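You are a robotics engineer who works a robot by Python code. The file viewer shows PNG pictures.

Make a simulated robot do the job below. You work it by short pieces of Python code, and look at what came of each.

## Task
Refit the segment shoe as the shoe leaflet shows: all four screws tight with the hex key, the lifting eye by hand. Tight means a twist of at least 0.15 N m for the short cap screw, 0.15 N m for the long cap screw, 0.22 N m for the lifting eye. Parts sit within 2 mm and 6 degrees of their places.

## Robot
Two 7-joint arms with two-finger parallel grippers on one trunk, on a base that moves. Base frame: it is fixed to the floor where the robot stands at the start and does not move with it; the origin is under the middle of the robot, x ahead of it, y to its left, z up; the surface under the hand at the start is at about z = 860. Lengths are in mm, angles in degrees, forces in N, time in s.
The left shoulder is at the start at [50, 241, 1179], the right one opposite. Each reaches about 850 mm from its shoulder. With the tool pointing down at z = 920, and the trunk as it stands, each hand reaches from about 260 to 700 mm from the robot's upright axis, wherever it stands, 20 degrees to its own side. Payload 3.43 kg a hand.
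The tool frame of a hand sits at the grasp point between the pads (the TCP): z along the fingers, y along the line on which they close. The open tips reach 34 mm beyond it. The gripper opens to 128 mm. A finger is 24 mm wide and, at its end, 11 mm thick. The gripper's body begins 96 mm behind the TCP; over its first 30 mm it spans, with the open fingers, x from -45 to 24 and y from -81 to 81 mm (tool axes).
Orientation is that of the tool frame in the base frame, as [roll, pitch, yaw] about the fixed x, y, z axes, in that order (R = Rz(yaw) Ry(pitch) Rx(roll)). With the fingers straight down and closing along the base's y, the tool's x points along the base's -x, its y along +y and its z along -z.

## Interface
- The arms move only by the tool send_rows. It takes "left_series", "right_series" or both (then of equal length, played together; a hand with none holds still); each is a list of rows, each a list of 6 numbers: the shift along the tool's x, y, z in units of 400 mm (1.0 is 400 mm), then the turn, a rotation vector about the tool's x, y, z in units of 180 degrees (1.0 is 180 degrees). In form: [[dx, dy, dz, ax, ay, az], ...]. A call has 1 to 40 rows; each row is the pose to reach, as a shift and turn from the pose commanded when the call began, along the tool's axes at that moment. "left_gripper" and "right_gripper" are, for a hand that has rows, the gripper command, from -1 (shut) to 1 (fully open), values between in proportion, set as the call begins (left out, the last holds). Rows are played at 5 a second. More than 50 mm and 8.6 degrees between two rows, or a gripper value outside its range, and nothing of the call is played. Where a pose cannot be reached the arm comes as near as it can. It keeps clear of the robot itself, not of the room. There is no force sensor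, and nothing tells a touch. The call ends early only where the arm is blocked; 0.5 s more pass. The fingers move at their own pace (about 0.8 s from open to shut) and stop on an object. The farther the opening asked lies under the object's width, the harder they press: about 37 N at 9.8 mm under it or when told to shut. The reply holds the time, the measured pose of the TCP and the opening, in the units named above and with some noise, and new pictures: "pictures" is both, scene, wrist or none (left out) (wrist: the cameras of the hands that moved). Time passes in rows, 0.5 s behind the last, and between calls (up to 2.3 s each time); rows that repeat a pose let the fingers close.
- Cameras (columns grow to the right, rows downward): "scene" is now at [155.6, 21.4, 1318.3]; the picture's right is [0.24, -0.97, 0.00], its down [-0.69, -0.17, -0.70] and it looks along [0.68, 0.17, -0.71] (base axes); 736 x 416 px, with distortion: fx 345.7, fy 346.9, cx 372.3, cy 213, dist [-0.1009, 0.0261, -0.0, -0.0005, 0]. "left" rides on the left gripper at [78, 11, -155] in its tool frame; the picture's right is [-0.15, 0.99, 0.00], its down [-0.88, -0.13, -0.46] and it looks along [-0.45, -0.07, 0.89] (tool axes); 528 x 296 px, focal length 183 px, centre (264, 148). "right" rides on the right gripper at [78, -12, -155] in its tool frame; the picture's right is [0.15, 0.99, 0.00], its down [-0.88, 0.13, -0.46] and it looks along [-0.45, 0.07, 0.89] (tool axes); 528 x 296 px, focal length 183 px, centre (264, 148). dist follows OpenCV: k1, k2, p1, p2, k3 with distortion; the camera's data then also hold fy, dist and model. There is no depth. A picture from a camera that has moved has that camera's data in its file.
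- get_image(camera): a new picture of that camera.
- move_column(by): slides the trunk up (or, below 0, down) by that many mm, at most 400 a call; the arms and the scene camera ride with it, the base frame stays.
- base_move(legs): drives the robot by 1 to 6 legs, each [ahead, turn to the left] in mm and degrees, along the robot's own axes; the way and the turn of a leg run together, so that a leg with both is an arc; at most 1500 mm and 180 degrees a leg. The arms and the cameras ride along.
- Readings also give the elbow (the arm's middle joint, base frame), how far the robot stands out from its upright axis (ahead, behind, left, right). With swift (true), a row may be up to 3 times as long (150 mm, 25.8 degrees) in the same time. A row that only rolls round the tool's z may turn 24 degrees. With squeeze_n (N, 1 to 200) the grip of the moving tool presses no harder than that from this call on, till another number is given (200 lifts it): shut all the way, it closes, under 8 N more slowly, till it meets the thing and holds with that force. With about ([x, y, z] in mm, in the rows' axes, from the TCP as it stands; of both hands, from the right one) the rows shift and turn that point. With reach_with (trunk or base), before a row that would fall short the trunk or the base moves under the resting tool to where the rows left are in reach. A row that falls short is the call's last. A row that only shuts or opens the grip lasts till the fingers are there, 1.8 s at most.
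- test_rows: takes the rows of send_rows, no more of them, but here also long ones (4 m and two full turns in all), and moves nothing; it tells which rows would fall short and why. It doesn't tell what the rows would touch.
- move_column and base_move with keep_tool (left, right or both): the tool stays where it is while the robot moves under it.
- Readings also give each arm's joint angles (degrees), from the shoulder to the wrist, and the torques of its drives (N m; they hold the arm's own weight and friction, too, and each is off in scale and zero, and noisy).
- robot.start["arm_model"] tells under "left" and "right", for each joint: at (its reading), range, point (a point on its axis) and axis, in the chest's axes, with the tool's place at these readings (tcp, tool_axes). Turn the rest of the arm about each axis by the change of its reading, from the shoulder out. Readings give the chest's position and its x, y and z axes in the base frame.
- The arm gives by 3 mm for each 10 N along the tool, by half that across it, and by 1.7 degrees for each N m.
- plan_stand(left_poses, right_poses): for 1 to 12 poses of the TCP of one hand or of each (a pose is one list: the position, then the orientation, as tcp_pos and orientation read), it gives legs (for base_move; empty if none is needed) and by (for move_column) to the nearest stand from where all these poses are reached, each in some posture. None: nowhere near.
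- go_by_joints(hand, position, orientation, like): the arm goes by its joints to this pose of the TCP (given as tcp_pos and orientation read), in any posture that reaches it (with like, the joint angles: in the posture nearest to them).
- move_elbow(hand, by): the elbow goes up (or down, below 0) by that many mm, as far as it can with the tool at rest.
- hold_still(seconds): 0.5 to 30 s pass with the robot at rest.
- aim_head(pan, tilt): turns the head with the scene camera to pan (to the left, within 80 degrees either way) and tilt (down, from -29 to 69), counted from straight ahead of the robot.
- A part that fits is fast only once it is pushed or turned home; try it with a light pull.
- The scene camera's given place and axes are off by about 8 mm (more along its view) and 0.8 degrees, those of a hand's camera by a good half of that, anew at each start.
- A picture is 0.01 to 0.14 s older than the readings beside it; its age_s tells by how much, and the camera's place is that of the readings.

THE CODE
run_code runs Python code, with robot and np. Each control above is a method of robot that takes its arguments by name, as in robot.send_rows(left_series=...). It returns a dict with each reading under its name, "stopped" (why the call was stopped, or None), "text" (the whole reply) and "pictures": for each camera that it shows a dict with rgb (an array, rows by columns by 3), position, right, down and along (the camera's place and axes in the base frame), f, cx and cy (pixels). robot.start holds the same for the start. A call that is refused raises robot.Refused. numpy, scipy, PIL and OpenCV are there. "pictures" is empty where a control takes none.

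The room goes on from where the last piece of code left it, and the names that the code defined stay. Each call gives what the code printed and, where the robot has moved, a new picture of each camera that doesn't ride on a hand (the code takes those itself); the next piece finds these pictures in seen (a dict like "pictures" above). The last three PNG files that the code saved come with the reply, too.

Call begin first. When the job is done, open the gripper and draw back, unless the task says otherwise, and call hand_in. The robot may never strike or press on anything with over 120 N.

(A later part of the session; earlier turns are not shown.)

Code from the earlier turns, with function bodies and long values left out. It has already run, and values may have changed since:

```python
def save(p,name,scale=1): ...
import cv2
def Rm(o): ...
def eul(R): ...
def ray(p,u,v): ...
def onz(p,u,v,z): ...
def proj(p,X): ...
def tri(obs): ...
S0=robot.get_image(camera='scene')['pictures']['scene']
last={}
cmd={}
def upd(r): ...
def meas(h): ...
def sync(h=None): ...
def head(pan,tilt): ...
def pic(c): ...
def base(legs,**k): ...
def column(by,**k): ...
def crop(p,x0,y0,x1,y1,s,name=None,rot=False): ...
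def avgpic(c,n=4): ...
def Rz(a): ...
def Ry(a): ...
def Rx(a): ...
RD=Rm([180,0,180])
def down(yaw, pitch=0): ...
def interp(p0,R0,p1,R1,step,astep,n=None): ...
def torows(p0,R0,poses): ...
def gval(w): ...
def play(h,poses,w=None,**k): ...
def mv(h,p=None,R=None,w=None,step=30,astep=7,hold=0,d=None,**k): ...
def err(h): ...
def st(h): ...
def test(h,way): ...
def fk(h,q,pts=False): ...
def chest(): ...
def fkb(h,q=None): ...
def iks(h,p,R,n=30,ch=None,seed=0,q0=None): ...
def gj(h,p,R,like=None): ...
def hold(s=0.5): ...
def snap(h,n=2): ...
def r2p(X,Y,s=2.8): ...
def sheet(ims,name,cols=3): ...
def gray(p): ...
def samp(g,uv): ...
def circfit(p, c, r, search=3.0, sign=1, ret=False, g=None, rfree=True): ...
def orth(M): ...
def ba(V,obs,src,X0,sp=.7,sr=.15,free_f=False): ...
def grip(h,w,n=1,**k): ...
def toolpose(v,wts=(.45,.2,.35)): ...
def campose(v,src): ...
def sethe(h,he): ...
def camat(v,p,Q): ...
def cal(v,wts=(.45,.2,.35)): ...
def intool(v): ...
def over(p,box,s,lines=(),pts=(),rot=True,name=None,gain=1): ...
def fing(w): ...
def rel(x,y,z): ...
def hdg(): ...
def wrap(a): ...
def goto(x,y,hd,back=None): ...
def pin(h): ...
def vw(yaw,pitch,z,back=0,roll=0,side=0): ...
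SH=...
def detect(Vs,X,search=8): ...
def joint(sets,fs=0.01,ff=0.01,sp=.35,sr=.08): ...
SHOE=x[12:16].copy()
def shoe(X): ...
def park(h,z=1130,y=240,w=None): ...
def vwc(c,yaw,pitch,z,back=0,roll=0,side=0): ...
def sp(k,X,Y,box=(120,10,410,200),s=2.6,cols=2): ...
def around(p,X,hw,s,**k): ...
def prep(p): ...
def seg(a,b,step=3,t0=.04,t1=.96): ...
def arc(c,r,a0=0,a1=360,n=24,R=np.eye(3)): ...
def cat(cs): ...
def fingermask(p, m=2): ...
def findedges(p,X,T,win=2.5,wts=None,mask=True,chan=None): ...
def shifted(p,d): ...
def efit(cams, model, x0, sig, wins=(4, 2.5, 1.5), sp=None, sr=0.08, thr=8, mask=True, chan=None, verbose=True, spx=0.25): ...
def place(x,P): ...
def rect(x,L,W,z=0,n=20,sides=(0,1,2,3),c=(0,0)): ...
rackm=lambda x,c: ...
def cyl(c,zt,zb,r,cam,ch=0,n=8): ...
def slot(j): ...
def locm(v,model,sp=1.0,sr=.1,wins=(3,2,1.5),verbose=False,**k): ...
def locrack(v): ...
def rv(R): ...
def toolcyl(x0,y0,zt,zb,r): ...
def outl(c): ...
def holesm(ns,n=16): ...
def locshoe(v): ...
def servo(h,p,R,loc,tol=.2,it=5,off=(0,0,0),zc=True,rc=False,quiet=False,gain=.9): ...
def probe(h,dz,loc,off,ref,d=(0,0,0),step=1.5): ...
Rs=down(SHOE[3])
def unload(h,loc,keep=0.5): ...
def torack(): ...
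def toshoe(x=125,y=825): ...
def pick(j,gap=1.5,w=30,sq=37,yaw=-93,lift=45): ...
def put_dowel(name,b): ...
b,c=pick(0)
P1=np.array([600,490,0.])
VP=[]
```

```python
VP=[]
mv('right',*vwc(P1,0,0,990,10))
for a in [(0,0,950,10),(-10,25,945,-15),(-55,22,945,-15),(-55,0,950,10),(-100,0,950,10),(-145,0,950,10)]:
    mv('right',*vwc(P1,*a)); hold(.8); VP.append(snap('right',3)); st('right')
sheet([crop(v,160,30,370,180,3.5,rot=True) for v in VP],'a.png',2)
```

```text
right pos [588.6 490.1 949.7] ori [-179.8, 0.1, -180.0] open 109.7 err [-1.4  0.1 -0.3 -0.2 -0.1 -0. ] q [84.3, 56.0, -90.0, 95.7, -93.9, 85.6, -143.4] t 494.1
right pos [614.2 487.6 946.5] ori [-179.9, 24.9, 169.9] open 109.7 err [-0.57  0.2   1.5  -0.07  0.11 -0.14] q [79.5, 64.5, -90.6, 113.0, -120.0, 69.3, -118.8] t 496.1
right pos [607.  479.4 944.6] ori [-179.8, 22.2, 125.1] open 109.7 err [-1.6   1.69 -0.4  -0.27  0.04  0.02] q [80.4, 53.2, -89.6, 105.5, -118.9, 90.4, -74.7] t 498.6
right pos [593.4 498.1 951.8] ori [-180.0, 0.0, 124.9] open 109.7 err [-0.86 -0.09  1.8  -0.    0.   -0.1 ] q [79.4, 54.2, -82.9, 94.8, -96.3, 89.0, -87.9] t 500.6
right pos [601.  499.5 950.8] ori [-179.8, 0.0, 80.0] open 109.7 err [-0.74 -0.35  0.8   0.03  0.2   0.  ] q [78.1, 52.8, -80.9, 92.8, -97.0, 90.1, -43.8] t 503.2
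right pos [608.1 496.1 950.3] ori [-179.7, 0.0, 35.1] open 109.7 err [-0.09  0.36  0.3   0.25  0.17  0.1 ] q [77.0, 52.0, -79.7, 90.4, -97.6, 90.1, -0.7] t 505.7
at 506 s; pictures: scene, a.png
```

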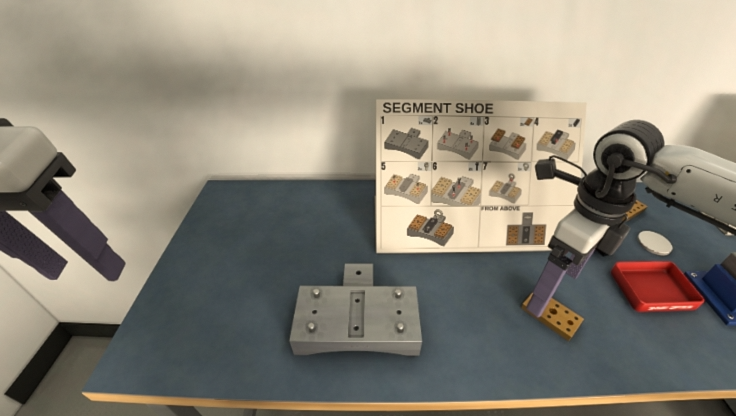

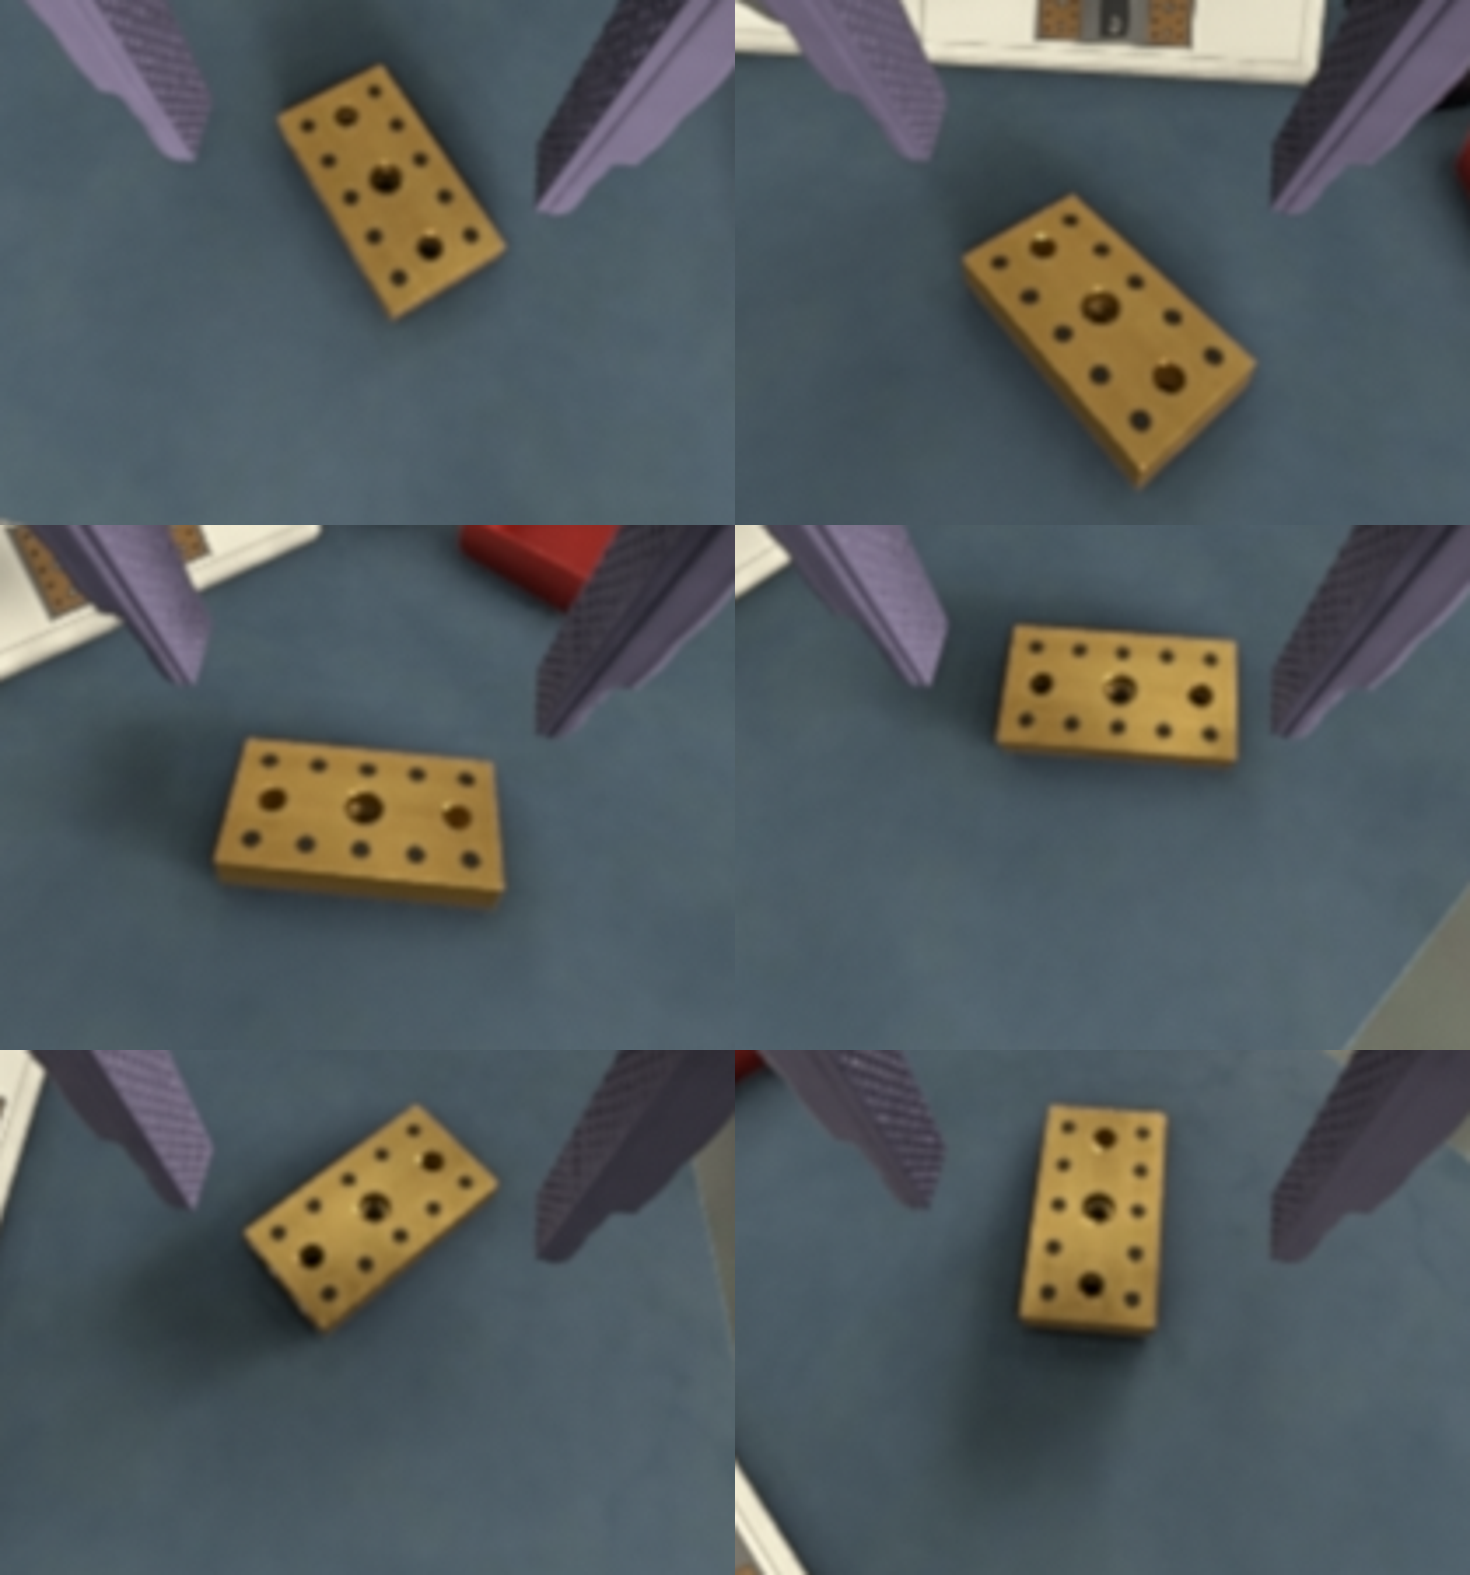

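```python
CP=[cal(v) for v in VP]
B=dict(box=(160,30,370,180),s=3.5)
cen,e=tri([(CP[k],*sp(k,*q,**B)) for k,q in enumerate([(386,178),(1100,307),(364,807),(1120,689),(374,1207),(1098,1206)])]);print(cen,e)
pa,e=tri([(CP[k],*sp(k,*q,**B)) for k,q in enumerate([(308,125),(999,262),(251,838),(1026,720),(328,1293),(1132,1300)])]);print(pa,e)
pb,e=tri([(CP[k],*sp(k,*q,**B)) for k,q in enumerate([(398,278),(1140,420),(470,860),(1210,734),(466,1182),(1143,1133)])]);print(pb,e)
yaw=np.degrees(np.arctan2(*(pa-pb)[1::-1]));print(yaw,np.linalg.norm(pa-pb),Rz(-yaw)@(pa-cen))
def platem(x,c=None,g=None):
    g=x[4:] if g is None else g
    L,W,px,py,pr,dr,cr=g
    cs=[rect(x,L,W,n=14)]+[arc(place(x,[i*px,s*py,0]),pr,n=8) for i in range(-2,3) for s in(1,-1)]
    cs+=[arc(place(x,[s*32,0,0]),dr,n=12) for s in(1,-1)]+[arc(x[:3],cr,n=14)]
    return cat(cs)
PL1,CP2=efit(CP,platem,[*cen[:2],pa[2],yaw,92,48,18.5,15.5,3,5.2,7],[3,3,3,3,4,4,2,2,1,1,1],sp=.4,wins=(3,2,1.5))
sheet([around(CP2[k],PL1[:3],50,7.5,pts=[platem(PL1)[0],rect(PL1,*PL1[4:6],z=860-PL1[2],n=6)[0]]) for k in (1,2)],'a.png',2)
```

```text
[597.83 483.93 874.49] [[0.0, 0.0], [-0.1, 0.5], [-0.5, -0.1], [0.1, -0.4], [-0.2, 0.2], [0.2, -0.4]]
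[616.   518.87 874.09] [[0.0, -0.0], [-0.1, 0.3], [-0.3, -0.1], [0.4, -0.2], [-0.3, -0.0], [0.4, 0.1]]
[559.98 473.79 874.31] [[-0.2, 0.1], [0.1, 0.3], [-0.5, 0.0], [0.3, -0.5], [-0.1, 0.1], [0.2, -0.1]]
38.82613760252349 71.90240170466005 [36.06 15.83 -0.4 ]
fit [597.86 483.73 873.67  39.04  92.73  50.68  17.99  15.99   2.75   4.57   6.3 ] sd [0.18 0.18 0.31 0.05 0.13 0.09 0.03 0.03 0.02 0.03 0.05] n 1044 rms px 0.13
at 506 s; pictures: a.png
```

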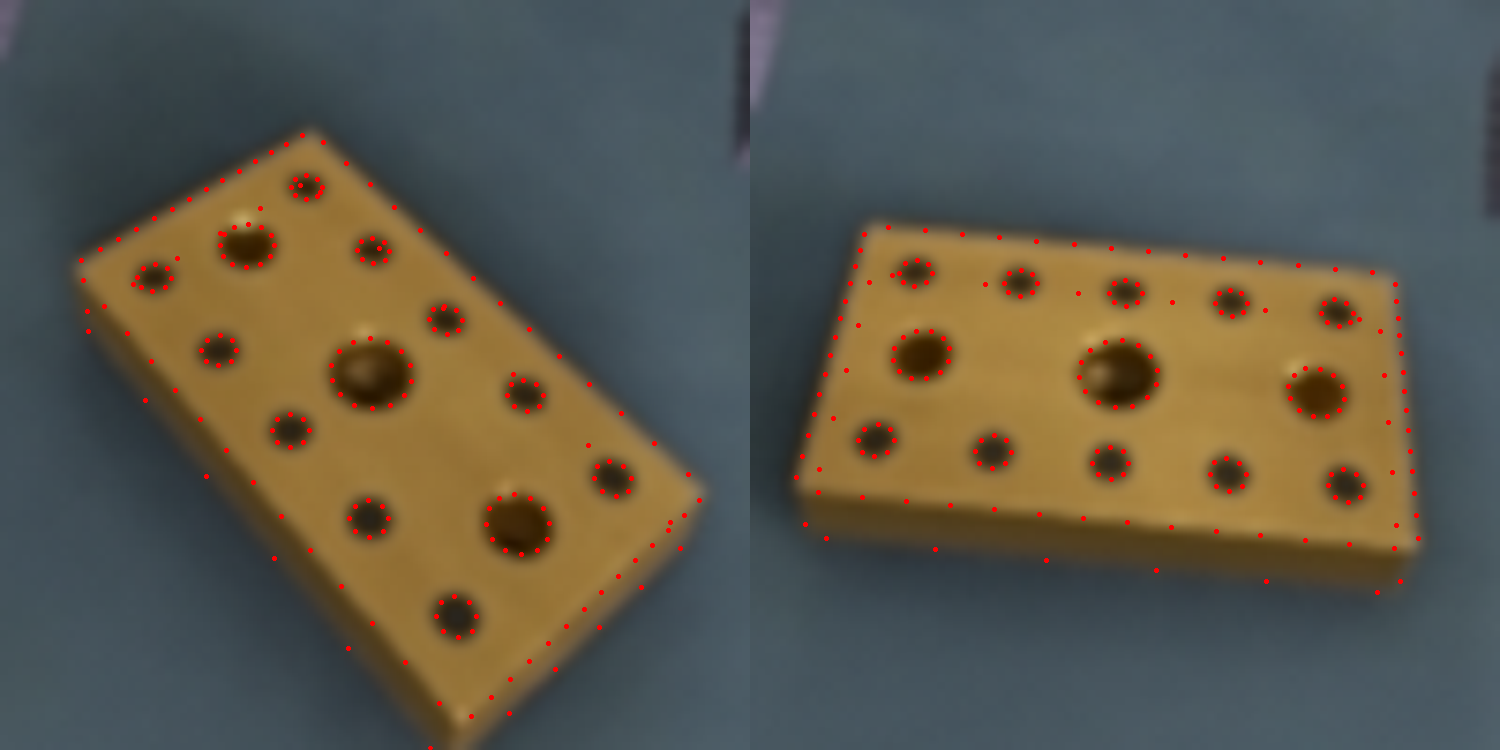

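```python
PL1[2]=873.9; GR=PL1[4:].copy()
def locplate(PL,g): return lambda v: locm(v,lambda c:platem(PL,g=g))
def inhand(v,model,x0,sig=(2,2,.5,2,.5,.5),verbose=True,wins=(3,2,1.5),**k):
    # part pose in the tool frame: x,y,z, yaw, tilt about x, tilt about y; the part's z axis points to -z of the tool
    def m(x,c):
        R=partR(x);X,T=model;return X@R.T+x[:3],T@R.T
    c=intool(v);x,_=efit([c],m,x0,sig,wins=wins,verbose=verbose,**k);return x,c,m(x,c)[0]
def partR(x): return Rx(x[4])@Ry(x[5])@Rz(x[3])@RD.T
Rp=down(PL1[3]-180);h='right'
mv(h,PL1[:3]+[0,0,55],Rp,w=70);hold(.8)
c=servo(h,PL1[:3]+[0,0,55],Rp,locplate(PL1,GR),tol=.8,it=2,gain=.7)
mv(h,d=[0,0,-33.2],step=7)
c=servo(h,PL1[:3]+[0,0,21.8],Rp,locplate(PL1,GR),tol=.7,it=3,gain=.5)
grip(h,0,squeeze_n=37);hold(.5);v=snap(h);c=locplate(PL1,GR)(v);print(last['right_opening'],'plate in tool',c['tR'].T@(PL1[:3]-c['tp']))
PM=platem(np.zeros(4),g=GR)
x,ct,X=inhand(v,PM,[0,0,21.8,0,0,0])
mv(h,d=[0,0,40],step=6);hold(.5);v=snap(h,3);xp,ct,X=inhand(v,PM,x);st(h)
over(ct,(200,70,330,190),9,pts=[X],name='a.png')
```

```text
servo e [-0.01  0.21 -1.2 ] rot [-0.14 -0.15 -0.06] true-cmd [ 0.01 -0.21  1.2 ]
  servo e [ 1.64 -1.39  0.14] rot [-0.13 -0.17 -0.12] true-cmd [-1.63  1.24  0.7 ]
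  servo e [-1.2   0.62  0.25] rot [-0.13 -0.14 -0.04] true-cmd [0.06 0.2  0.59]
  servo e [-1.44  0.54  0.64] rot [-0.17 -0.1  -0.01] true-cmd [0.3  0.28 0.2 ]
  servo e [-0.73  0.65  0.04] rot [-0.13 -0.11 -0.07] true-cmd [ 0.31 -0.09  0.48]
  servo e [ 0.13 -0.27 -0.27] rot [-0.15 -0.13 -0.02] true-cmd [-0.18  0.5   0.79]
0.0 plate in tool [-0.19 -1.22 22.26]
fit [-0.01 -1.28 21.81 -0.4   0.   -0.  ] sd [2.   0.65 0.5  1.91 0.5  0.5 ] n 1 rms px 0.02
numpy/_core/fromnumeric.py:3860: RuntimeWarning: Mean of empty slice.
  return _methods._mean(a, axis=axis, dtype=dtype,
numpy/_core/_methods.py:144: RuntimeWarning: invalid value encountered in scalar divide
  ret = ret.dtype.type(ret / rcount)
fit [-0.01 -1.28 21.81 -0.4   0.   -0.  ] sd [2.  2.  0.5 2.  0.5 0.5] n 0 rms px nan
right pos [597.9 484.9 936.7] ori [-179.6, 0.0, 39.1] open 0.0 err [-0.01  1.4   1.52  0.31  0.25  0.06] q [74.8, 54.6, -79.6, 92.1, -98.5, 88.3, -5.5] t 518.2
at 518 s; pictures: scene, a.png
```

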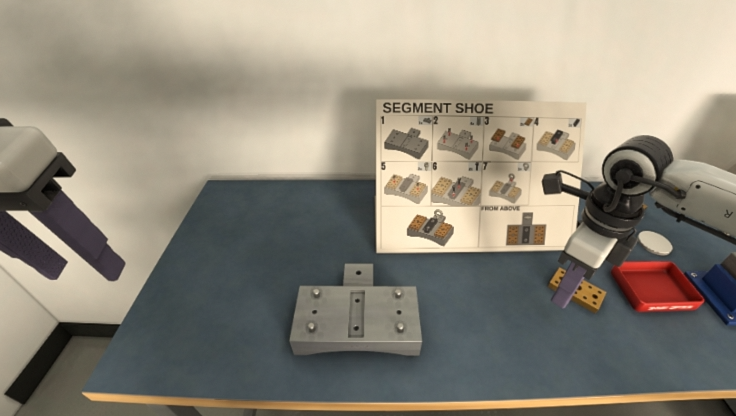

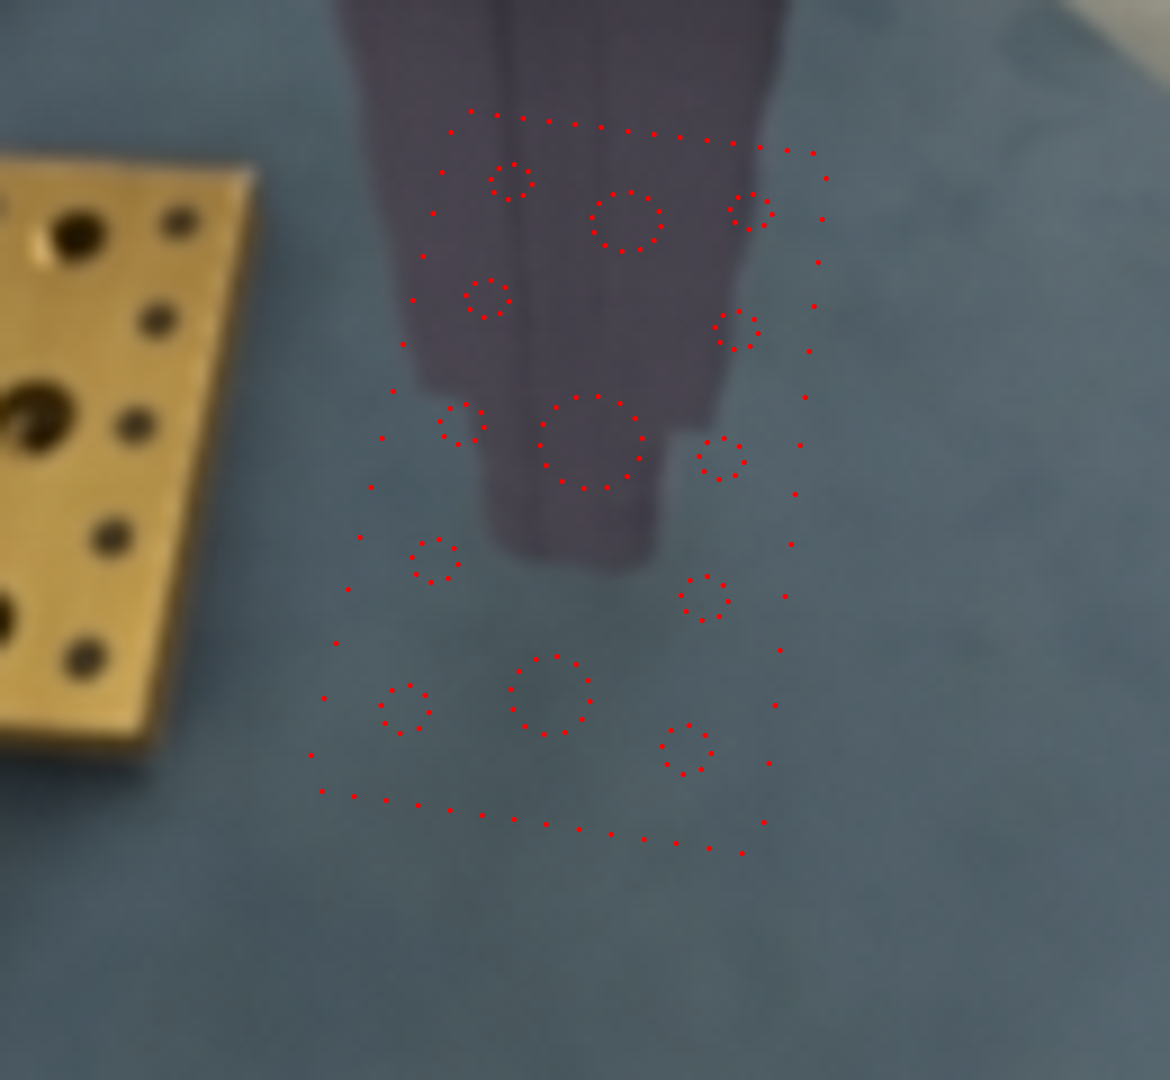

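```python
LOG=[]
_snap=snap
def snap(h,n=2):
    p=_snap(h,n); q=dict(p); q['rgb']=p['rgb'].astype('uint8'); LOG.append(q); del LOG[:-400]; return p
def quality(c,X,T,**k):
    q,n,pk=findedges(c,X,T,win=1.5,**k);uv=proj(c,X);r=np.abs(((uv-q)*n).sum(1))
    ins=(uv[:,0]>3)&(uv[:,0]<524)&(uv[:,1]>3)&(uv[:,1]<292)
    ins&=~c['_m'][np.clip(uv[:,1].round().astype(int),0,295),np.clip(uv[:,0].round().astype(int),0,527)]
    return int(((pk>8)&(r<.6)).sum()),int(ins.sum())
def locm(v,model,sp=1.0,sr=.1,wins=(3,2,1.5),verbose=False,need=.45,**k):
    c=cal(v); _,cs=efit([c],lambda x,c:model(c),[0.],[1.],sp=sp,sr=sr,wins=wins,verbose=verbose,**k); c=cs[0]
    g,n=quality(c,*model(c)); c['q']=(g,n)
    if g<need*n or g<15:
        over(c,(100,0,430,220),4,pts=[model(c)[0]],name='lost.png'); raise RuntimeError('model not found %d/%d'%(g,n))
    return c
c=cal(v); u0=(330-35/9-.5,190-417/9-.5); p=onz(c,*u0,873.9); print(p,p-PL1[:3])
mv(h,d=[0,0,20],w=80)
mv(h,p+[0,0,75]);hold(.8);v1=snap(h,3)
x,_=efit([cal(v1)],lambda x,c:platem(x,g=GR),[*p,39],[5,5,0,6],wins=(6,4,2,1.5))
over(cal(v1),(130,30,400,200),5,pts=[platem(x,g=GR)[0]],name='a.png')
```

```text
[643.7  412.77 873.9 ] [ 45.84 -70.96   0.  ]
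fit [644.94 412.14 873.9   43.79] sd [0.04 0.04 0.08] n 174 rms px 0.15
at 521 s; pictures: scene, a.png
```

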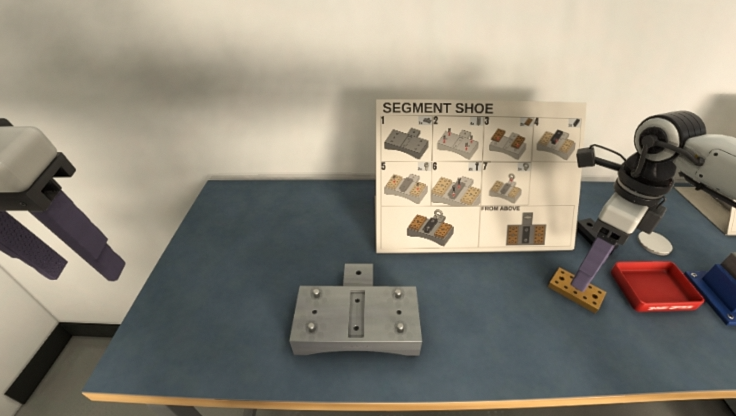

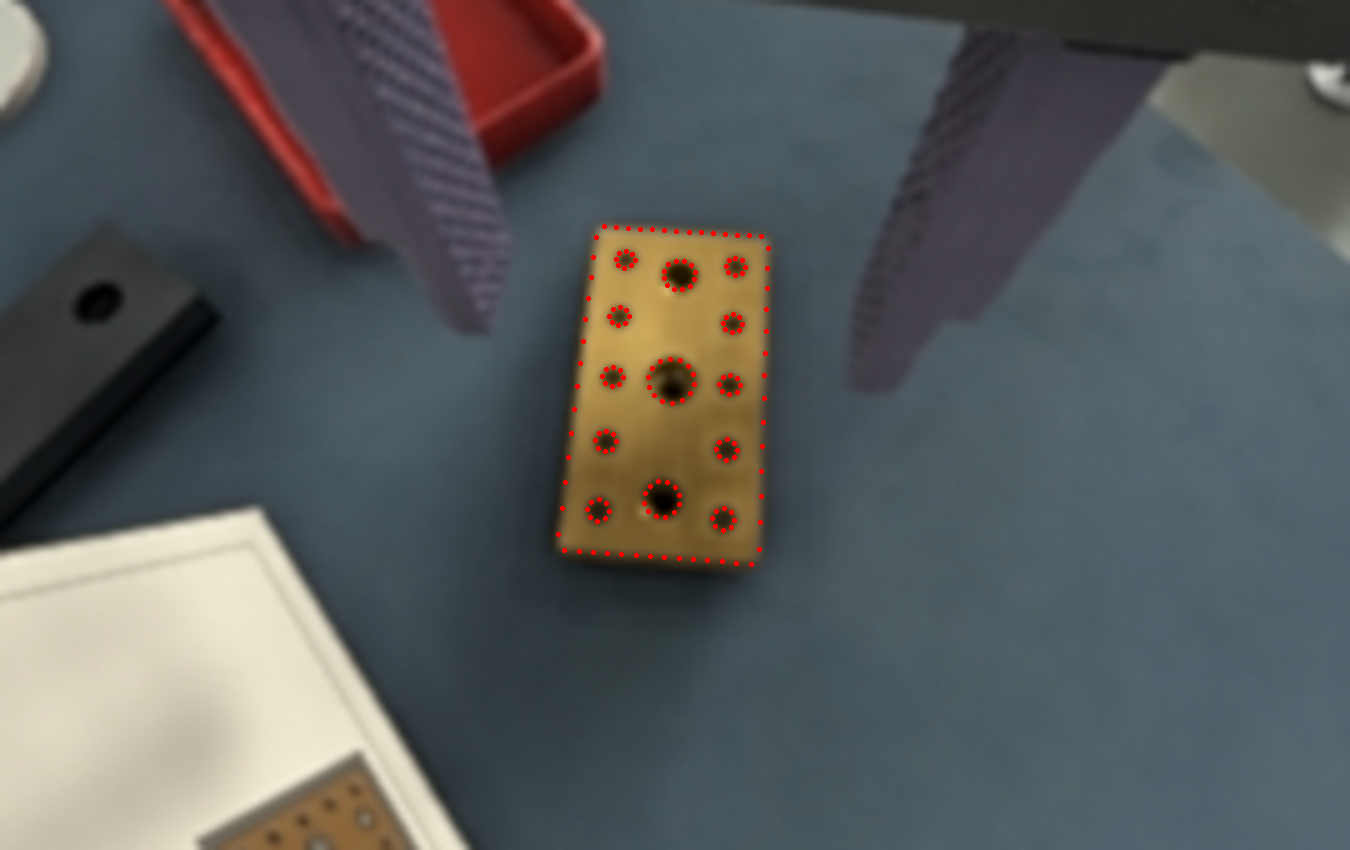

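```python
PL1[:4]=x; Rp=down(PL1[3]-180); lp=locplate(PL1,GR)
mv(h,PL1[:3]+[0,0,50],Rp,w=70);hold(.8)
c=servo(h,PL1[:3]+[0,0,50],Rp,lp,tol=.8,it=2,gain=.6);print(c['q'])
mv(h,d=[0,0,-28.2],step=7)
c=servo(h,PL1[:3]+[0,0,21.8],Rp,lp,tol=.7,it=3,gain=.5);print(c['q'])
grip(h,0,squeeze_n=37);hold(.5);v=snap(h);c=lp(v);print(last['right_opening'],'plate in tool',c['tR'].T@(PL1[:3]-c['tp']))
x,ct,X=inhand(v,PM,[0,0,21.8,0,0,0])
mv(h,d=[0,0,40],step=6);hold(.5);v=snap(h,3);xp,ct,X=inhand(v,PM,x);st(h)
over(ct,(200,70,330,190),9,pts=[X],name='a.png')
```

```text
servo e [-0.48  0.34 -1.27] rot [-0.07 -0.01  0.25] true-cmd [ 0.48 -0.34  1.27]
  servo e [-0.54  0.29 -0.23] rot [-0.07 -0.04  0.23] true-cmd [ 0.83 -0.49  0.99]
(172, 174)
  servo e [-0.12 -0.38 -0.11] rot [-0.05 -0.06  0.23] true-cmd [0.41 0.18 0.87]
(174, 174)
49.7 plate in tool [-0.32 -0.24 22.06]
fit [-0.21 -0.27 21.74 -0.09 -0.02  0.32] sd [0.11 0.05 0.26 0.08 0.29 0.2 ] n 158 rms px 0.19
fit [ 0.02 -0.31 21.61  0.02 -0.11 -0.05] sd [0.13 0.05 0.29 0.09 0.3  0.22] n 158 rms px 0.23
right pos [644.5 412.  935.2] ori [-179.9, 0.0, 43.6] open 49.7 err [-0.15 -0.35  0.26  0.07  0.07 -0.19] q [77.1, 51.7, -80.3, 72.5, -97.3, 87.1, -26.4] t 529.8
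at 530 s; pictures: scene, a.png
```

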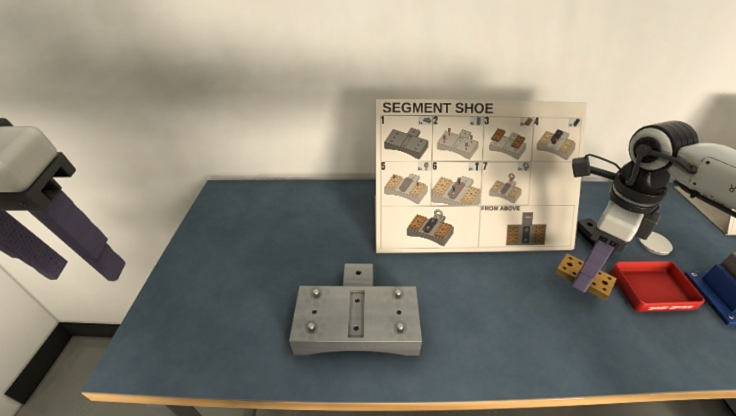

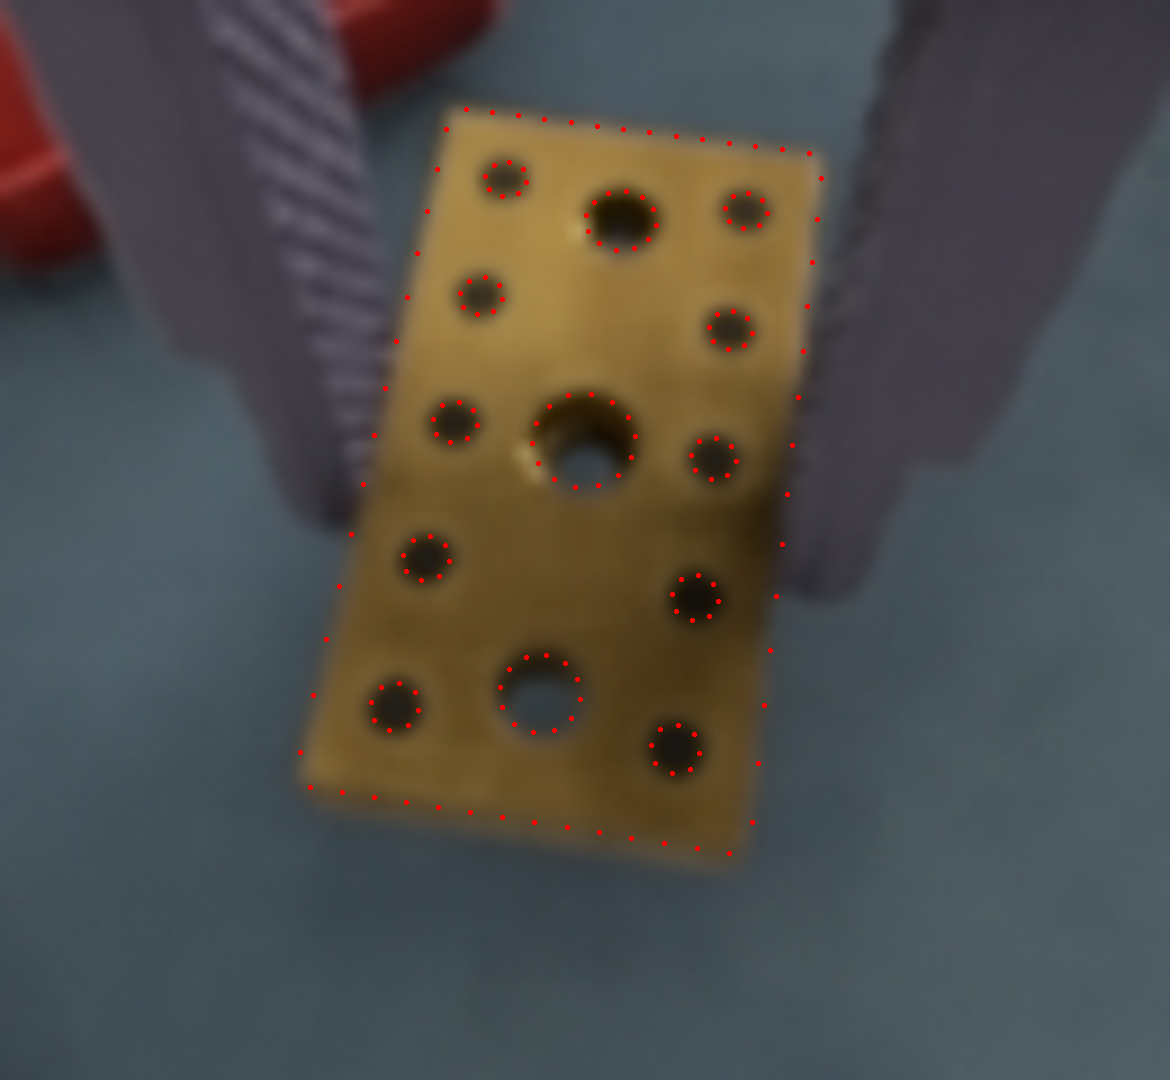

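```python
HELD={'left':None,'right':None}
_fm=fingermask
def fingermask(p,m=2):
    M=_fm(p,m)
    if 'hand' in p and HELD[p['hand']] is not None:
        K=np.zeros((296,528),np.uint8)
        for P in HELD[p['hand']]: cv2.fillConvexPoly(K,cv2.convexHull(proj(intool(p),P).round().astype(np.int32)),1)
        M=M|(cv2.dilate(K,np.ones((7,7),np.uint8))>0)
    return M
def boxpts(c,L,W,z0,z1): return [[c[0]+a*L/2,c[1]+b*W/2,z] for a in(1,-1) for b in(1,-1) for z in(z0,z1)]
def partpose(v,model,x0,**k):
    H=HELD[v['hand']];HELD[v['hand']]=None
    try: return inhand(dict(v),model,x0,**k)
    finally: HELD[v['hand']]=H
HELD[h]=[boxpts([0,0],92,50,21.8,36)]
tgt=shoe(SH['RM']); OPEN=['LM','KF','KN','E']
mv(h,[620,520,1000]); mv(h,tgt+[0,0,90],down(-100)); mv(h,tgt+[0,0,60],Rs); hold(1); st(h)
xp,ct,X=partpose(snap(h,3),PM,xp)
off=xp[:3]+partR(xp)@[0,0,-14]; Rt=Rz(SHOE[3])@partR(xp).T; print(off,eul(Rt),eul(Rs))
Rt=Rz(SHOE[3])@partR([0,0,0,xp[3],0,0]).T
c=servo(h,tgt+[0,0,24],Rt,locshoe,off=off,tol=.6,it=2,gain=.7,rc=True); print(c['q'])
mv(h,d=[0,0,-10],step=4)
c=servo(h,tgt+[0,0,14],Rt,locshoe,off=off,tol=.4,it=6,gain=.45); print(c['q'])
over(c,(130,20,400,200),5,pts=[outl(0)[0],holesm(OPEN)[0]],name='a.png')
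```

```text
right pos [596.7 758.7 965.4] ori [-180.0, 0.0, 176.3] open 49.7 err [ 0.67  0.29  1.54 -0.    0.   -0.34] q [83.0, 17.8, -86.2, 87.4, -96.7, 91.3, -110.2] t 537.5
fit [-0.32 -0.23 22.28 -0.18 -0.27 -0.15] sd [0.14 0.05 0.31 0.09 0.3  0.22] n 158 rms px 0.26
[-0.36 -0.16 36.28] [-179.73   -0.15  176.47] [180.     0.   176.64]
  servo e [-0.58 -0.85 -1.02] rot [0.04 0.   0.18] true-cmd [0.24 1.05 1.29]
  servo e [ 0.81  0.38 -0.32] rot [0.02 0.09 0.28] true-cmd [-0.81  0.41  1.31]
  servo e [ 0.86  0.23 -0.42] rot [0.04 0.11 0.28] true-cmd [-1.43  0.31  1.41]
(84, 104)
  servo e [ 0.02 -0.34 -0.23] rot [-0.    0.09  0.24] true-cmd [-0.58  0.84  1.21]
(83, 107)
at 541 s; pictures: scene, a.png
```

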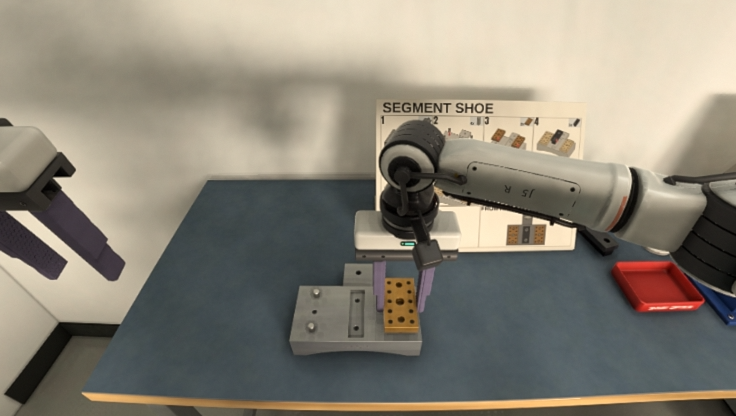

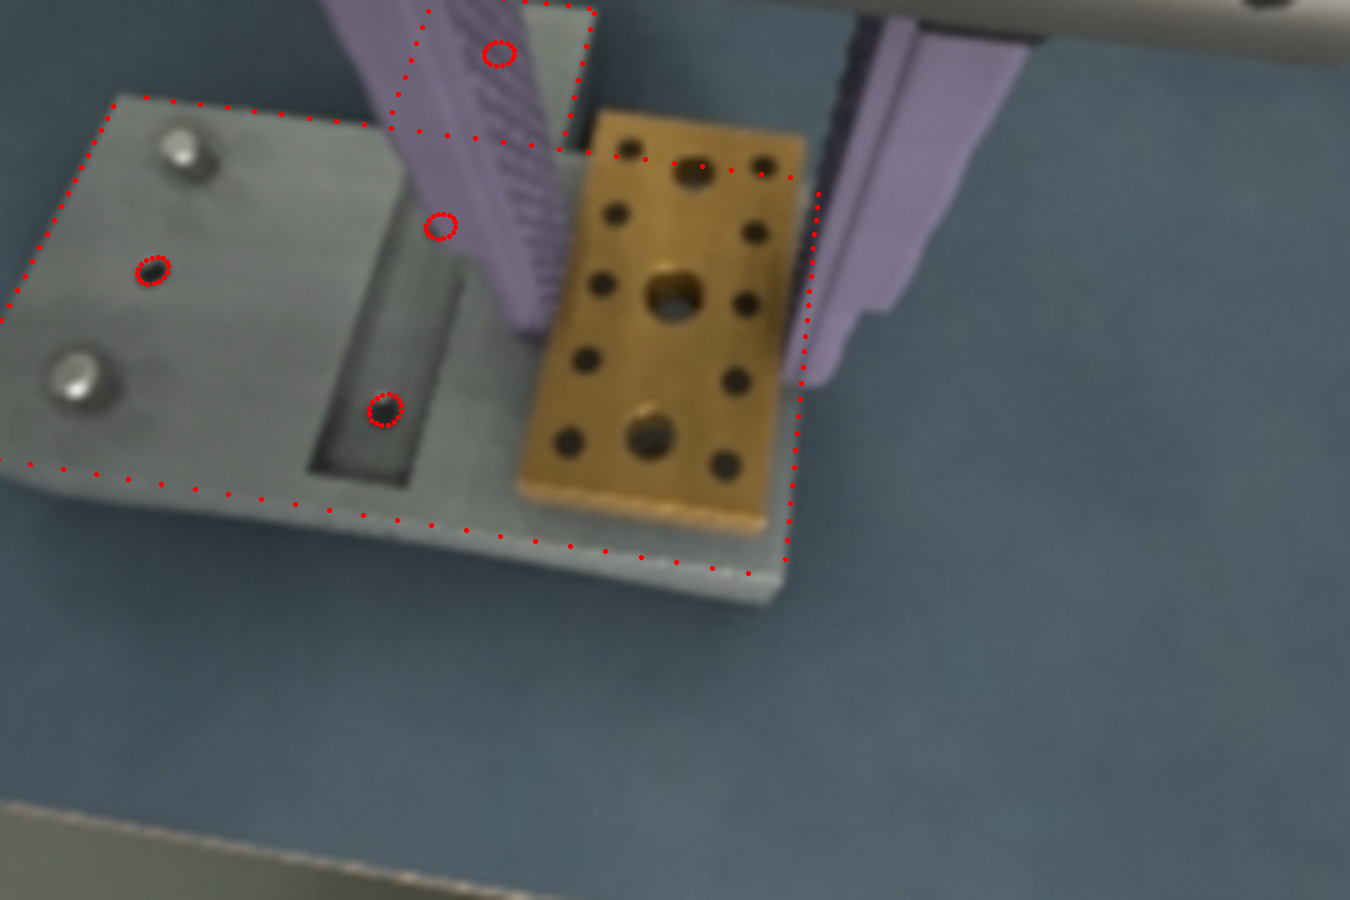

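```python
def descend(h,loc,off,tgt,dz=2,n=12,stop=3.0,end=None,endstop=6):
    c=loc(snap(h));base0=(c['tp']-cmd[h][0])[2]
    for i in range(n):
        c=probe(h,-dz,loc,off,tgt);dep=(c['tp']+c['tR']@off-tgt)[2];f=(c['tp']-cmd[h][0])[2]-base0
        if f>(endstop if end is not None and dep<end else stop): break
    print('height',round(dep,2),'push',round(f,2));return c,dep,base0
c,dep,b0=descend(h,locshoe,off,tgt,end=1.2)
over(c,(180,40,380,180),6,name='a.png')
```

```text
tip-ref [-0.43  0.14 12.1 ] true-cmd [-0.99  0.66  1.08] meas-cmd [-0.19  0.21  1.35] rot [-0.   -0.08 -0.42] open 49.7 tq [15.33, 0.18, 8.93, 1.63]
  tip-ref [-0.03  0.05 10.06] true-cmd [-0.6   0.58  1.04] meas-cmd [-0.69  0.61  0.25] rot [-0.03 -0.11 -0.38] open 49.7 tq [15.3, -0.01, 8.81, 1.87]
  tip-ref [-0.81  0.02  8.34] true-cmd [-1.37  0.56  1.33] meas-cmd [-0.79 -0.89  2.45] rot [-0.05 -0.09 -0.46] open 49.7 tq [15.51, 0.29, 9.08, 1.44]
  tip-ref [-0.31 -0.17  6.07] true-cmd [-0.87  0.34  1.06] meas-cmd [-0.09 -0.69  0.45] rot [-0.   -0.1  -0.44] open 49.7 tq [15.1, -0.42, 9.11, 1.68]
  tip-ref [ 0.26 -0.09  3.93] true-cmd [-0.29  0.43  0.92] meas-cmd [0.01 0.31 1.95] rot [-0.02 -0.08 -0.41] open 49.7 tq [15.15, 0.23, 9.02, 1.63]
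  tip-ref [ 0.23 -0.21  2.06] true-cmd [-0.31  0.33  1.05] meas-cmd [0.61 0.31 0.75] rot [-0.04 -0.06 -0.44] open 49.7 tq [15.66, -0.26, 9.19, 1.29]
  tip-ref [-0.   -0.16  0.05] true-cmd [-0.59  0.37  1.03] meas-cmd [ 1.61 -0.19  1.45] rot [-0.03 -0.13 -0.45] open 49.7 tq [15.25, -0.36, 8.69, 1.6]
  tip-ref [ 0.13 -0.2  -0.78] true-cmd [-0.39  0.34  2.2 ] meas-cmd [ 0.11 -0.89  3.55] rot [-0.06 -0.02 -0.47] open 49.7 tq [13.56, 0.12, 7.8, 0.92]
  tip-ref [ 0.18  0.4  -0.87] true-cmd [-0.37  0.95  4.12] meas-cmd [-0.49  1.61  4.55] rot [-0.06 -0.08 -0.44] open 49.7 tq [11.69, -0.53, 7.12, 0.96]
  tip-ref [ 0.16  0.64 -0.84] true-cmd [-0.43  1.19  6.14] meas-cmd [-0.49  1.81  6.55] rot [-0.07 -0.13 -0.41] open 49.7 tq [11.25, 0.03, 5.74, 0.8]
  tip-ref [ 0.21  0.66 -0.93] true-cmd [-0.37  1.2   8.06] meas-cmd [-0.49  1.81  8.55] rot [-0.05 -0.12 -0.41] open 49.7 tq [9.64, -0.46, 3.86, 0.51]
height -0.93 push 6.84
at 554 s; pictures: scene, a.png
```

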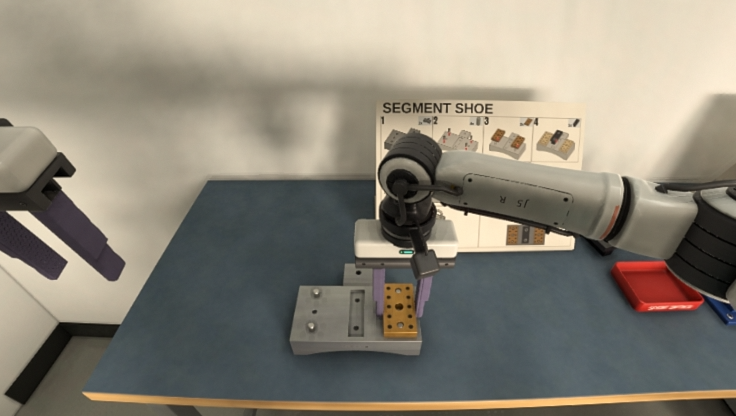

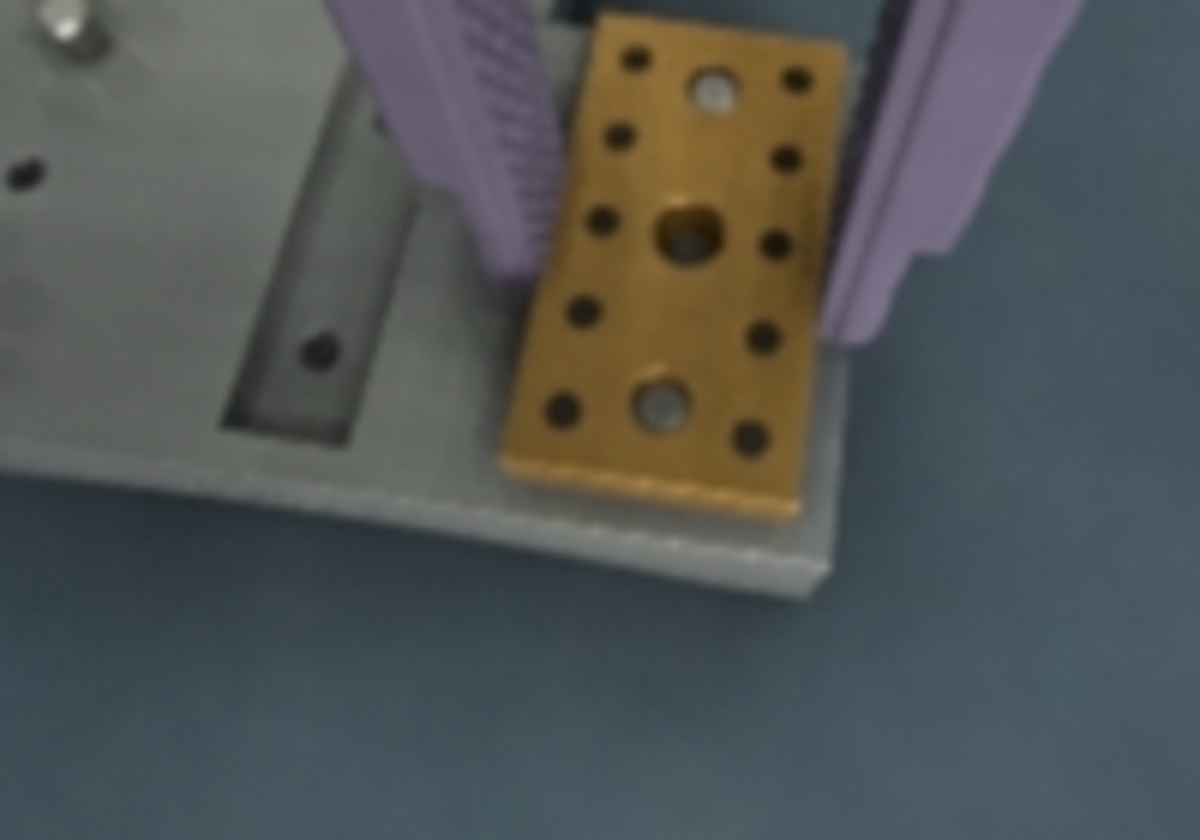

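```python
unload(h,locshoe,keep=1.0); grip(h,64); HELD[h]=None; mv(h,d=[0,0,35],step=8,w=66); grip(h,110); hold(.5)
c=locshoe(snap(h,3))
x,_=efit([c],lambda x,c:platem(x,g=GR),[*shoe([0,-68,14]),SHOE[3]],[2,2,2,2]);print('in shoe',Rz(-SHOE[3])@(x[:3]-SHOE[:3]),x[3]-SHOE[3])
mv(h,[*cmd[h][0][:2],1060],w=60); park(h)
park('left'); goto(130,330,-50); pin('left'); s=head(45,38); crop(s,0,0,736,416,2,'a.png')
```

```text
fit [596.41 759.06 917.46  -3.64] sd [0.11 0.04 0.26 0.08] n 174 rms px 0.23
in shoe [  0.34 -67.34  13.6 ] -0.28153009519283945
legs [[0.0, -86.5], [494.6, 0.0], [0.0, 39.8]]
base [120.7, 340.1, -50.7] t 572.7
left pos [ 547.   193.1 1135. ] ori [179.8, 10.1, 129.4] open 60.6 err [-1.1  -0.5   4.9  -0.08 -0.06  0.  ] q [99.6, 58.1, -72.4, 124.1, 99.6, -104.5, 67.2] t 573.7
t: 573.7
left_tcp_pos: [547.0, 193.1, 1135.0]
left_orientation: [179.8, 10.1, 129.4]
left_opening: 60.6
left_joint angles: [99.6, 58.1, -72.4, 124.1, 99.6, -104.5, 67.2]
left_joint torques: [8.96, -1.34, 4.3, -1.69, -0.21, 0.1, 0.15]
left_elbow: [648.5, 479.1, 1269.7]
right_tcp_pos: [176.7, -109.3, 1130.1]
right_orientation: [-179.9, 10.0, 129.2]
right_opening: 59.7
right_joint angles: [96.9, 59.4
at 575 s; pictures: scene, a.png
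```

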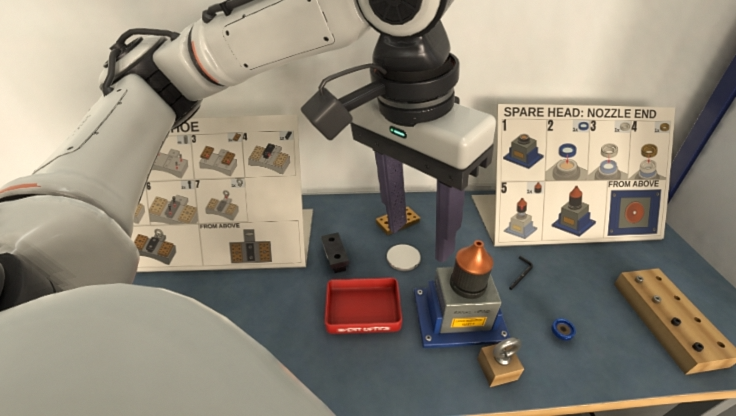

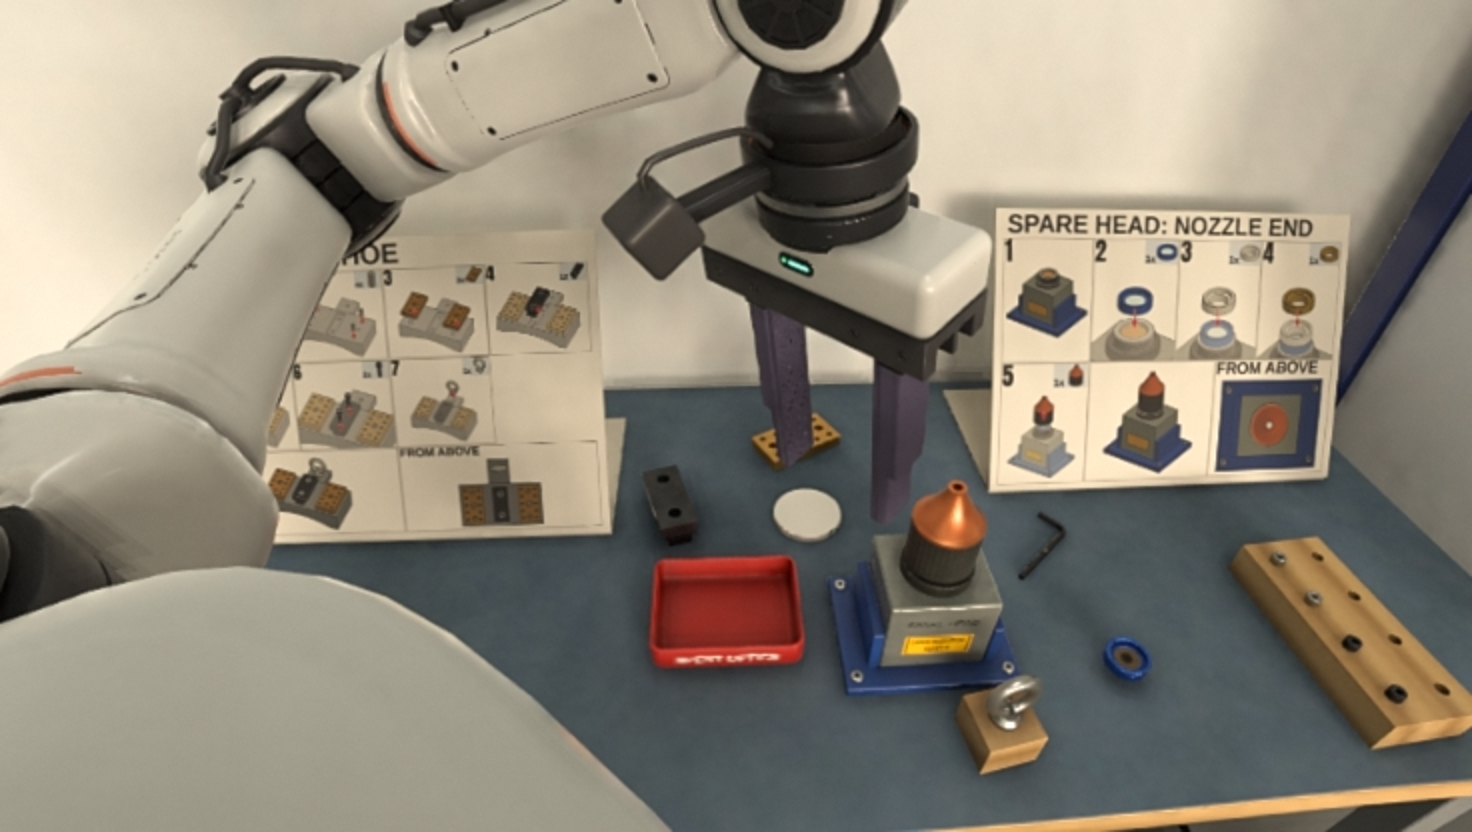

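```python
h='left'
goto(130,170,-50); pin('left')
P2=np.array([875,165,0.])
vs=[vwc(P2,0,20,1080,130),vwc(P2,0,20,1000,50),vwc(P2,28,20,965,20),vwc(P2,-30,20,965,30)]
test('left',vs)
```

```text
legs [[0.0, -36.2], [170.4, 0.0], [0.0, 36.9]]
base [133.1, 170.3, -50.8] t 580.5
left pos [ 560.2   23.2 1138.1] ori [179.9, 10.0, 129.6] open 60.6 err [ 1.6  -0.5   2.3   0.08  0.06 -0.  ] q [99.7, 57.8, -72.0, 123.5, 99.8, -104.9, 66.9] t 581.1
every row is in reach
at 581 s; pictures: scene
```

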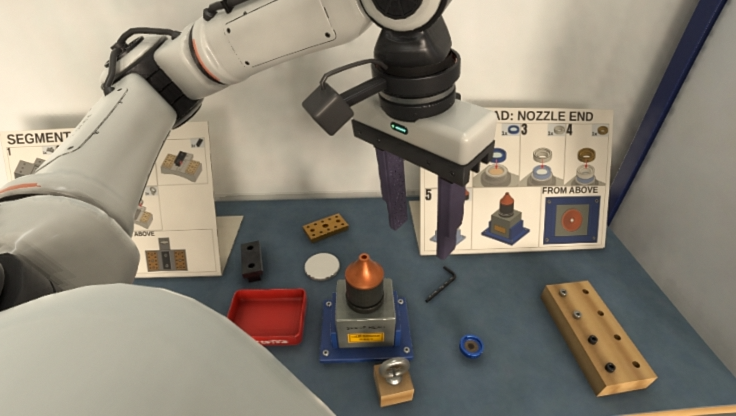

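```python
s=seen['scene'];print('head top',tri([(s,366,256),(S0,402,127)]))
mv(h,vs[0][0]+[0,0,30],vs[0][1],w=120)
VQ=[]
for p,R in vs[:2]:
    mv(h,p,R);hold(1);VQ.append(snap(h,3));st(h)
sheet([crop(v,0,0,528,230,2.8,rot=True) for v in VQ],'a.png',1)
```

```text
head top (array([ 606.67,   85.11, 1042.49]), [[-1.9, 1.6], [2.0, -1.1]])
left pos [ 744.6  165.8 1082.4] ori [179.9, 19.8, 180.0] open 120.0 err [-0.4   0.8   2.4   0.09  0.2   0.03] q [88.7, 86.9, -74.3, 119.3, 77.0, -99.8, 79.7] t 585.4
left pos [ 825.5  165.4 1002.2] ori [179.9, 20.0, 179.9] open 120.0 err [ 0.5   0.4   2.2   0.09 -0.   -0.07] q [79.3, 83.7, -79.9, 102.6, 69.9, -83.0, 70.5] t 587.6
at 588 s; pictures: scene, a.png
```

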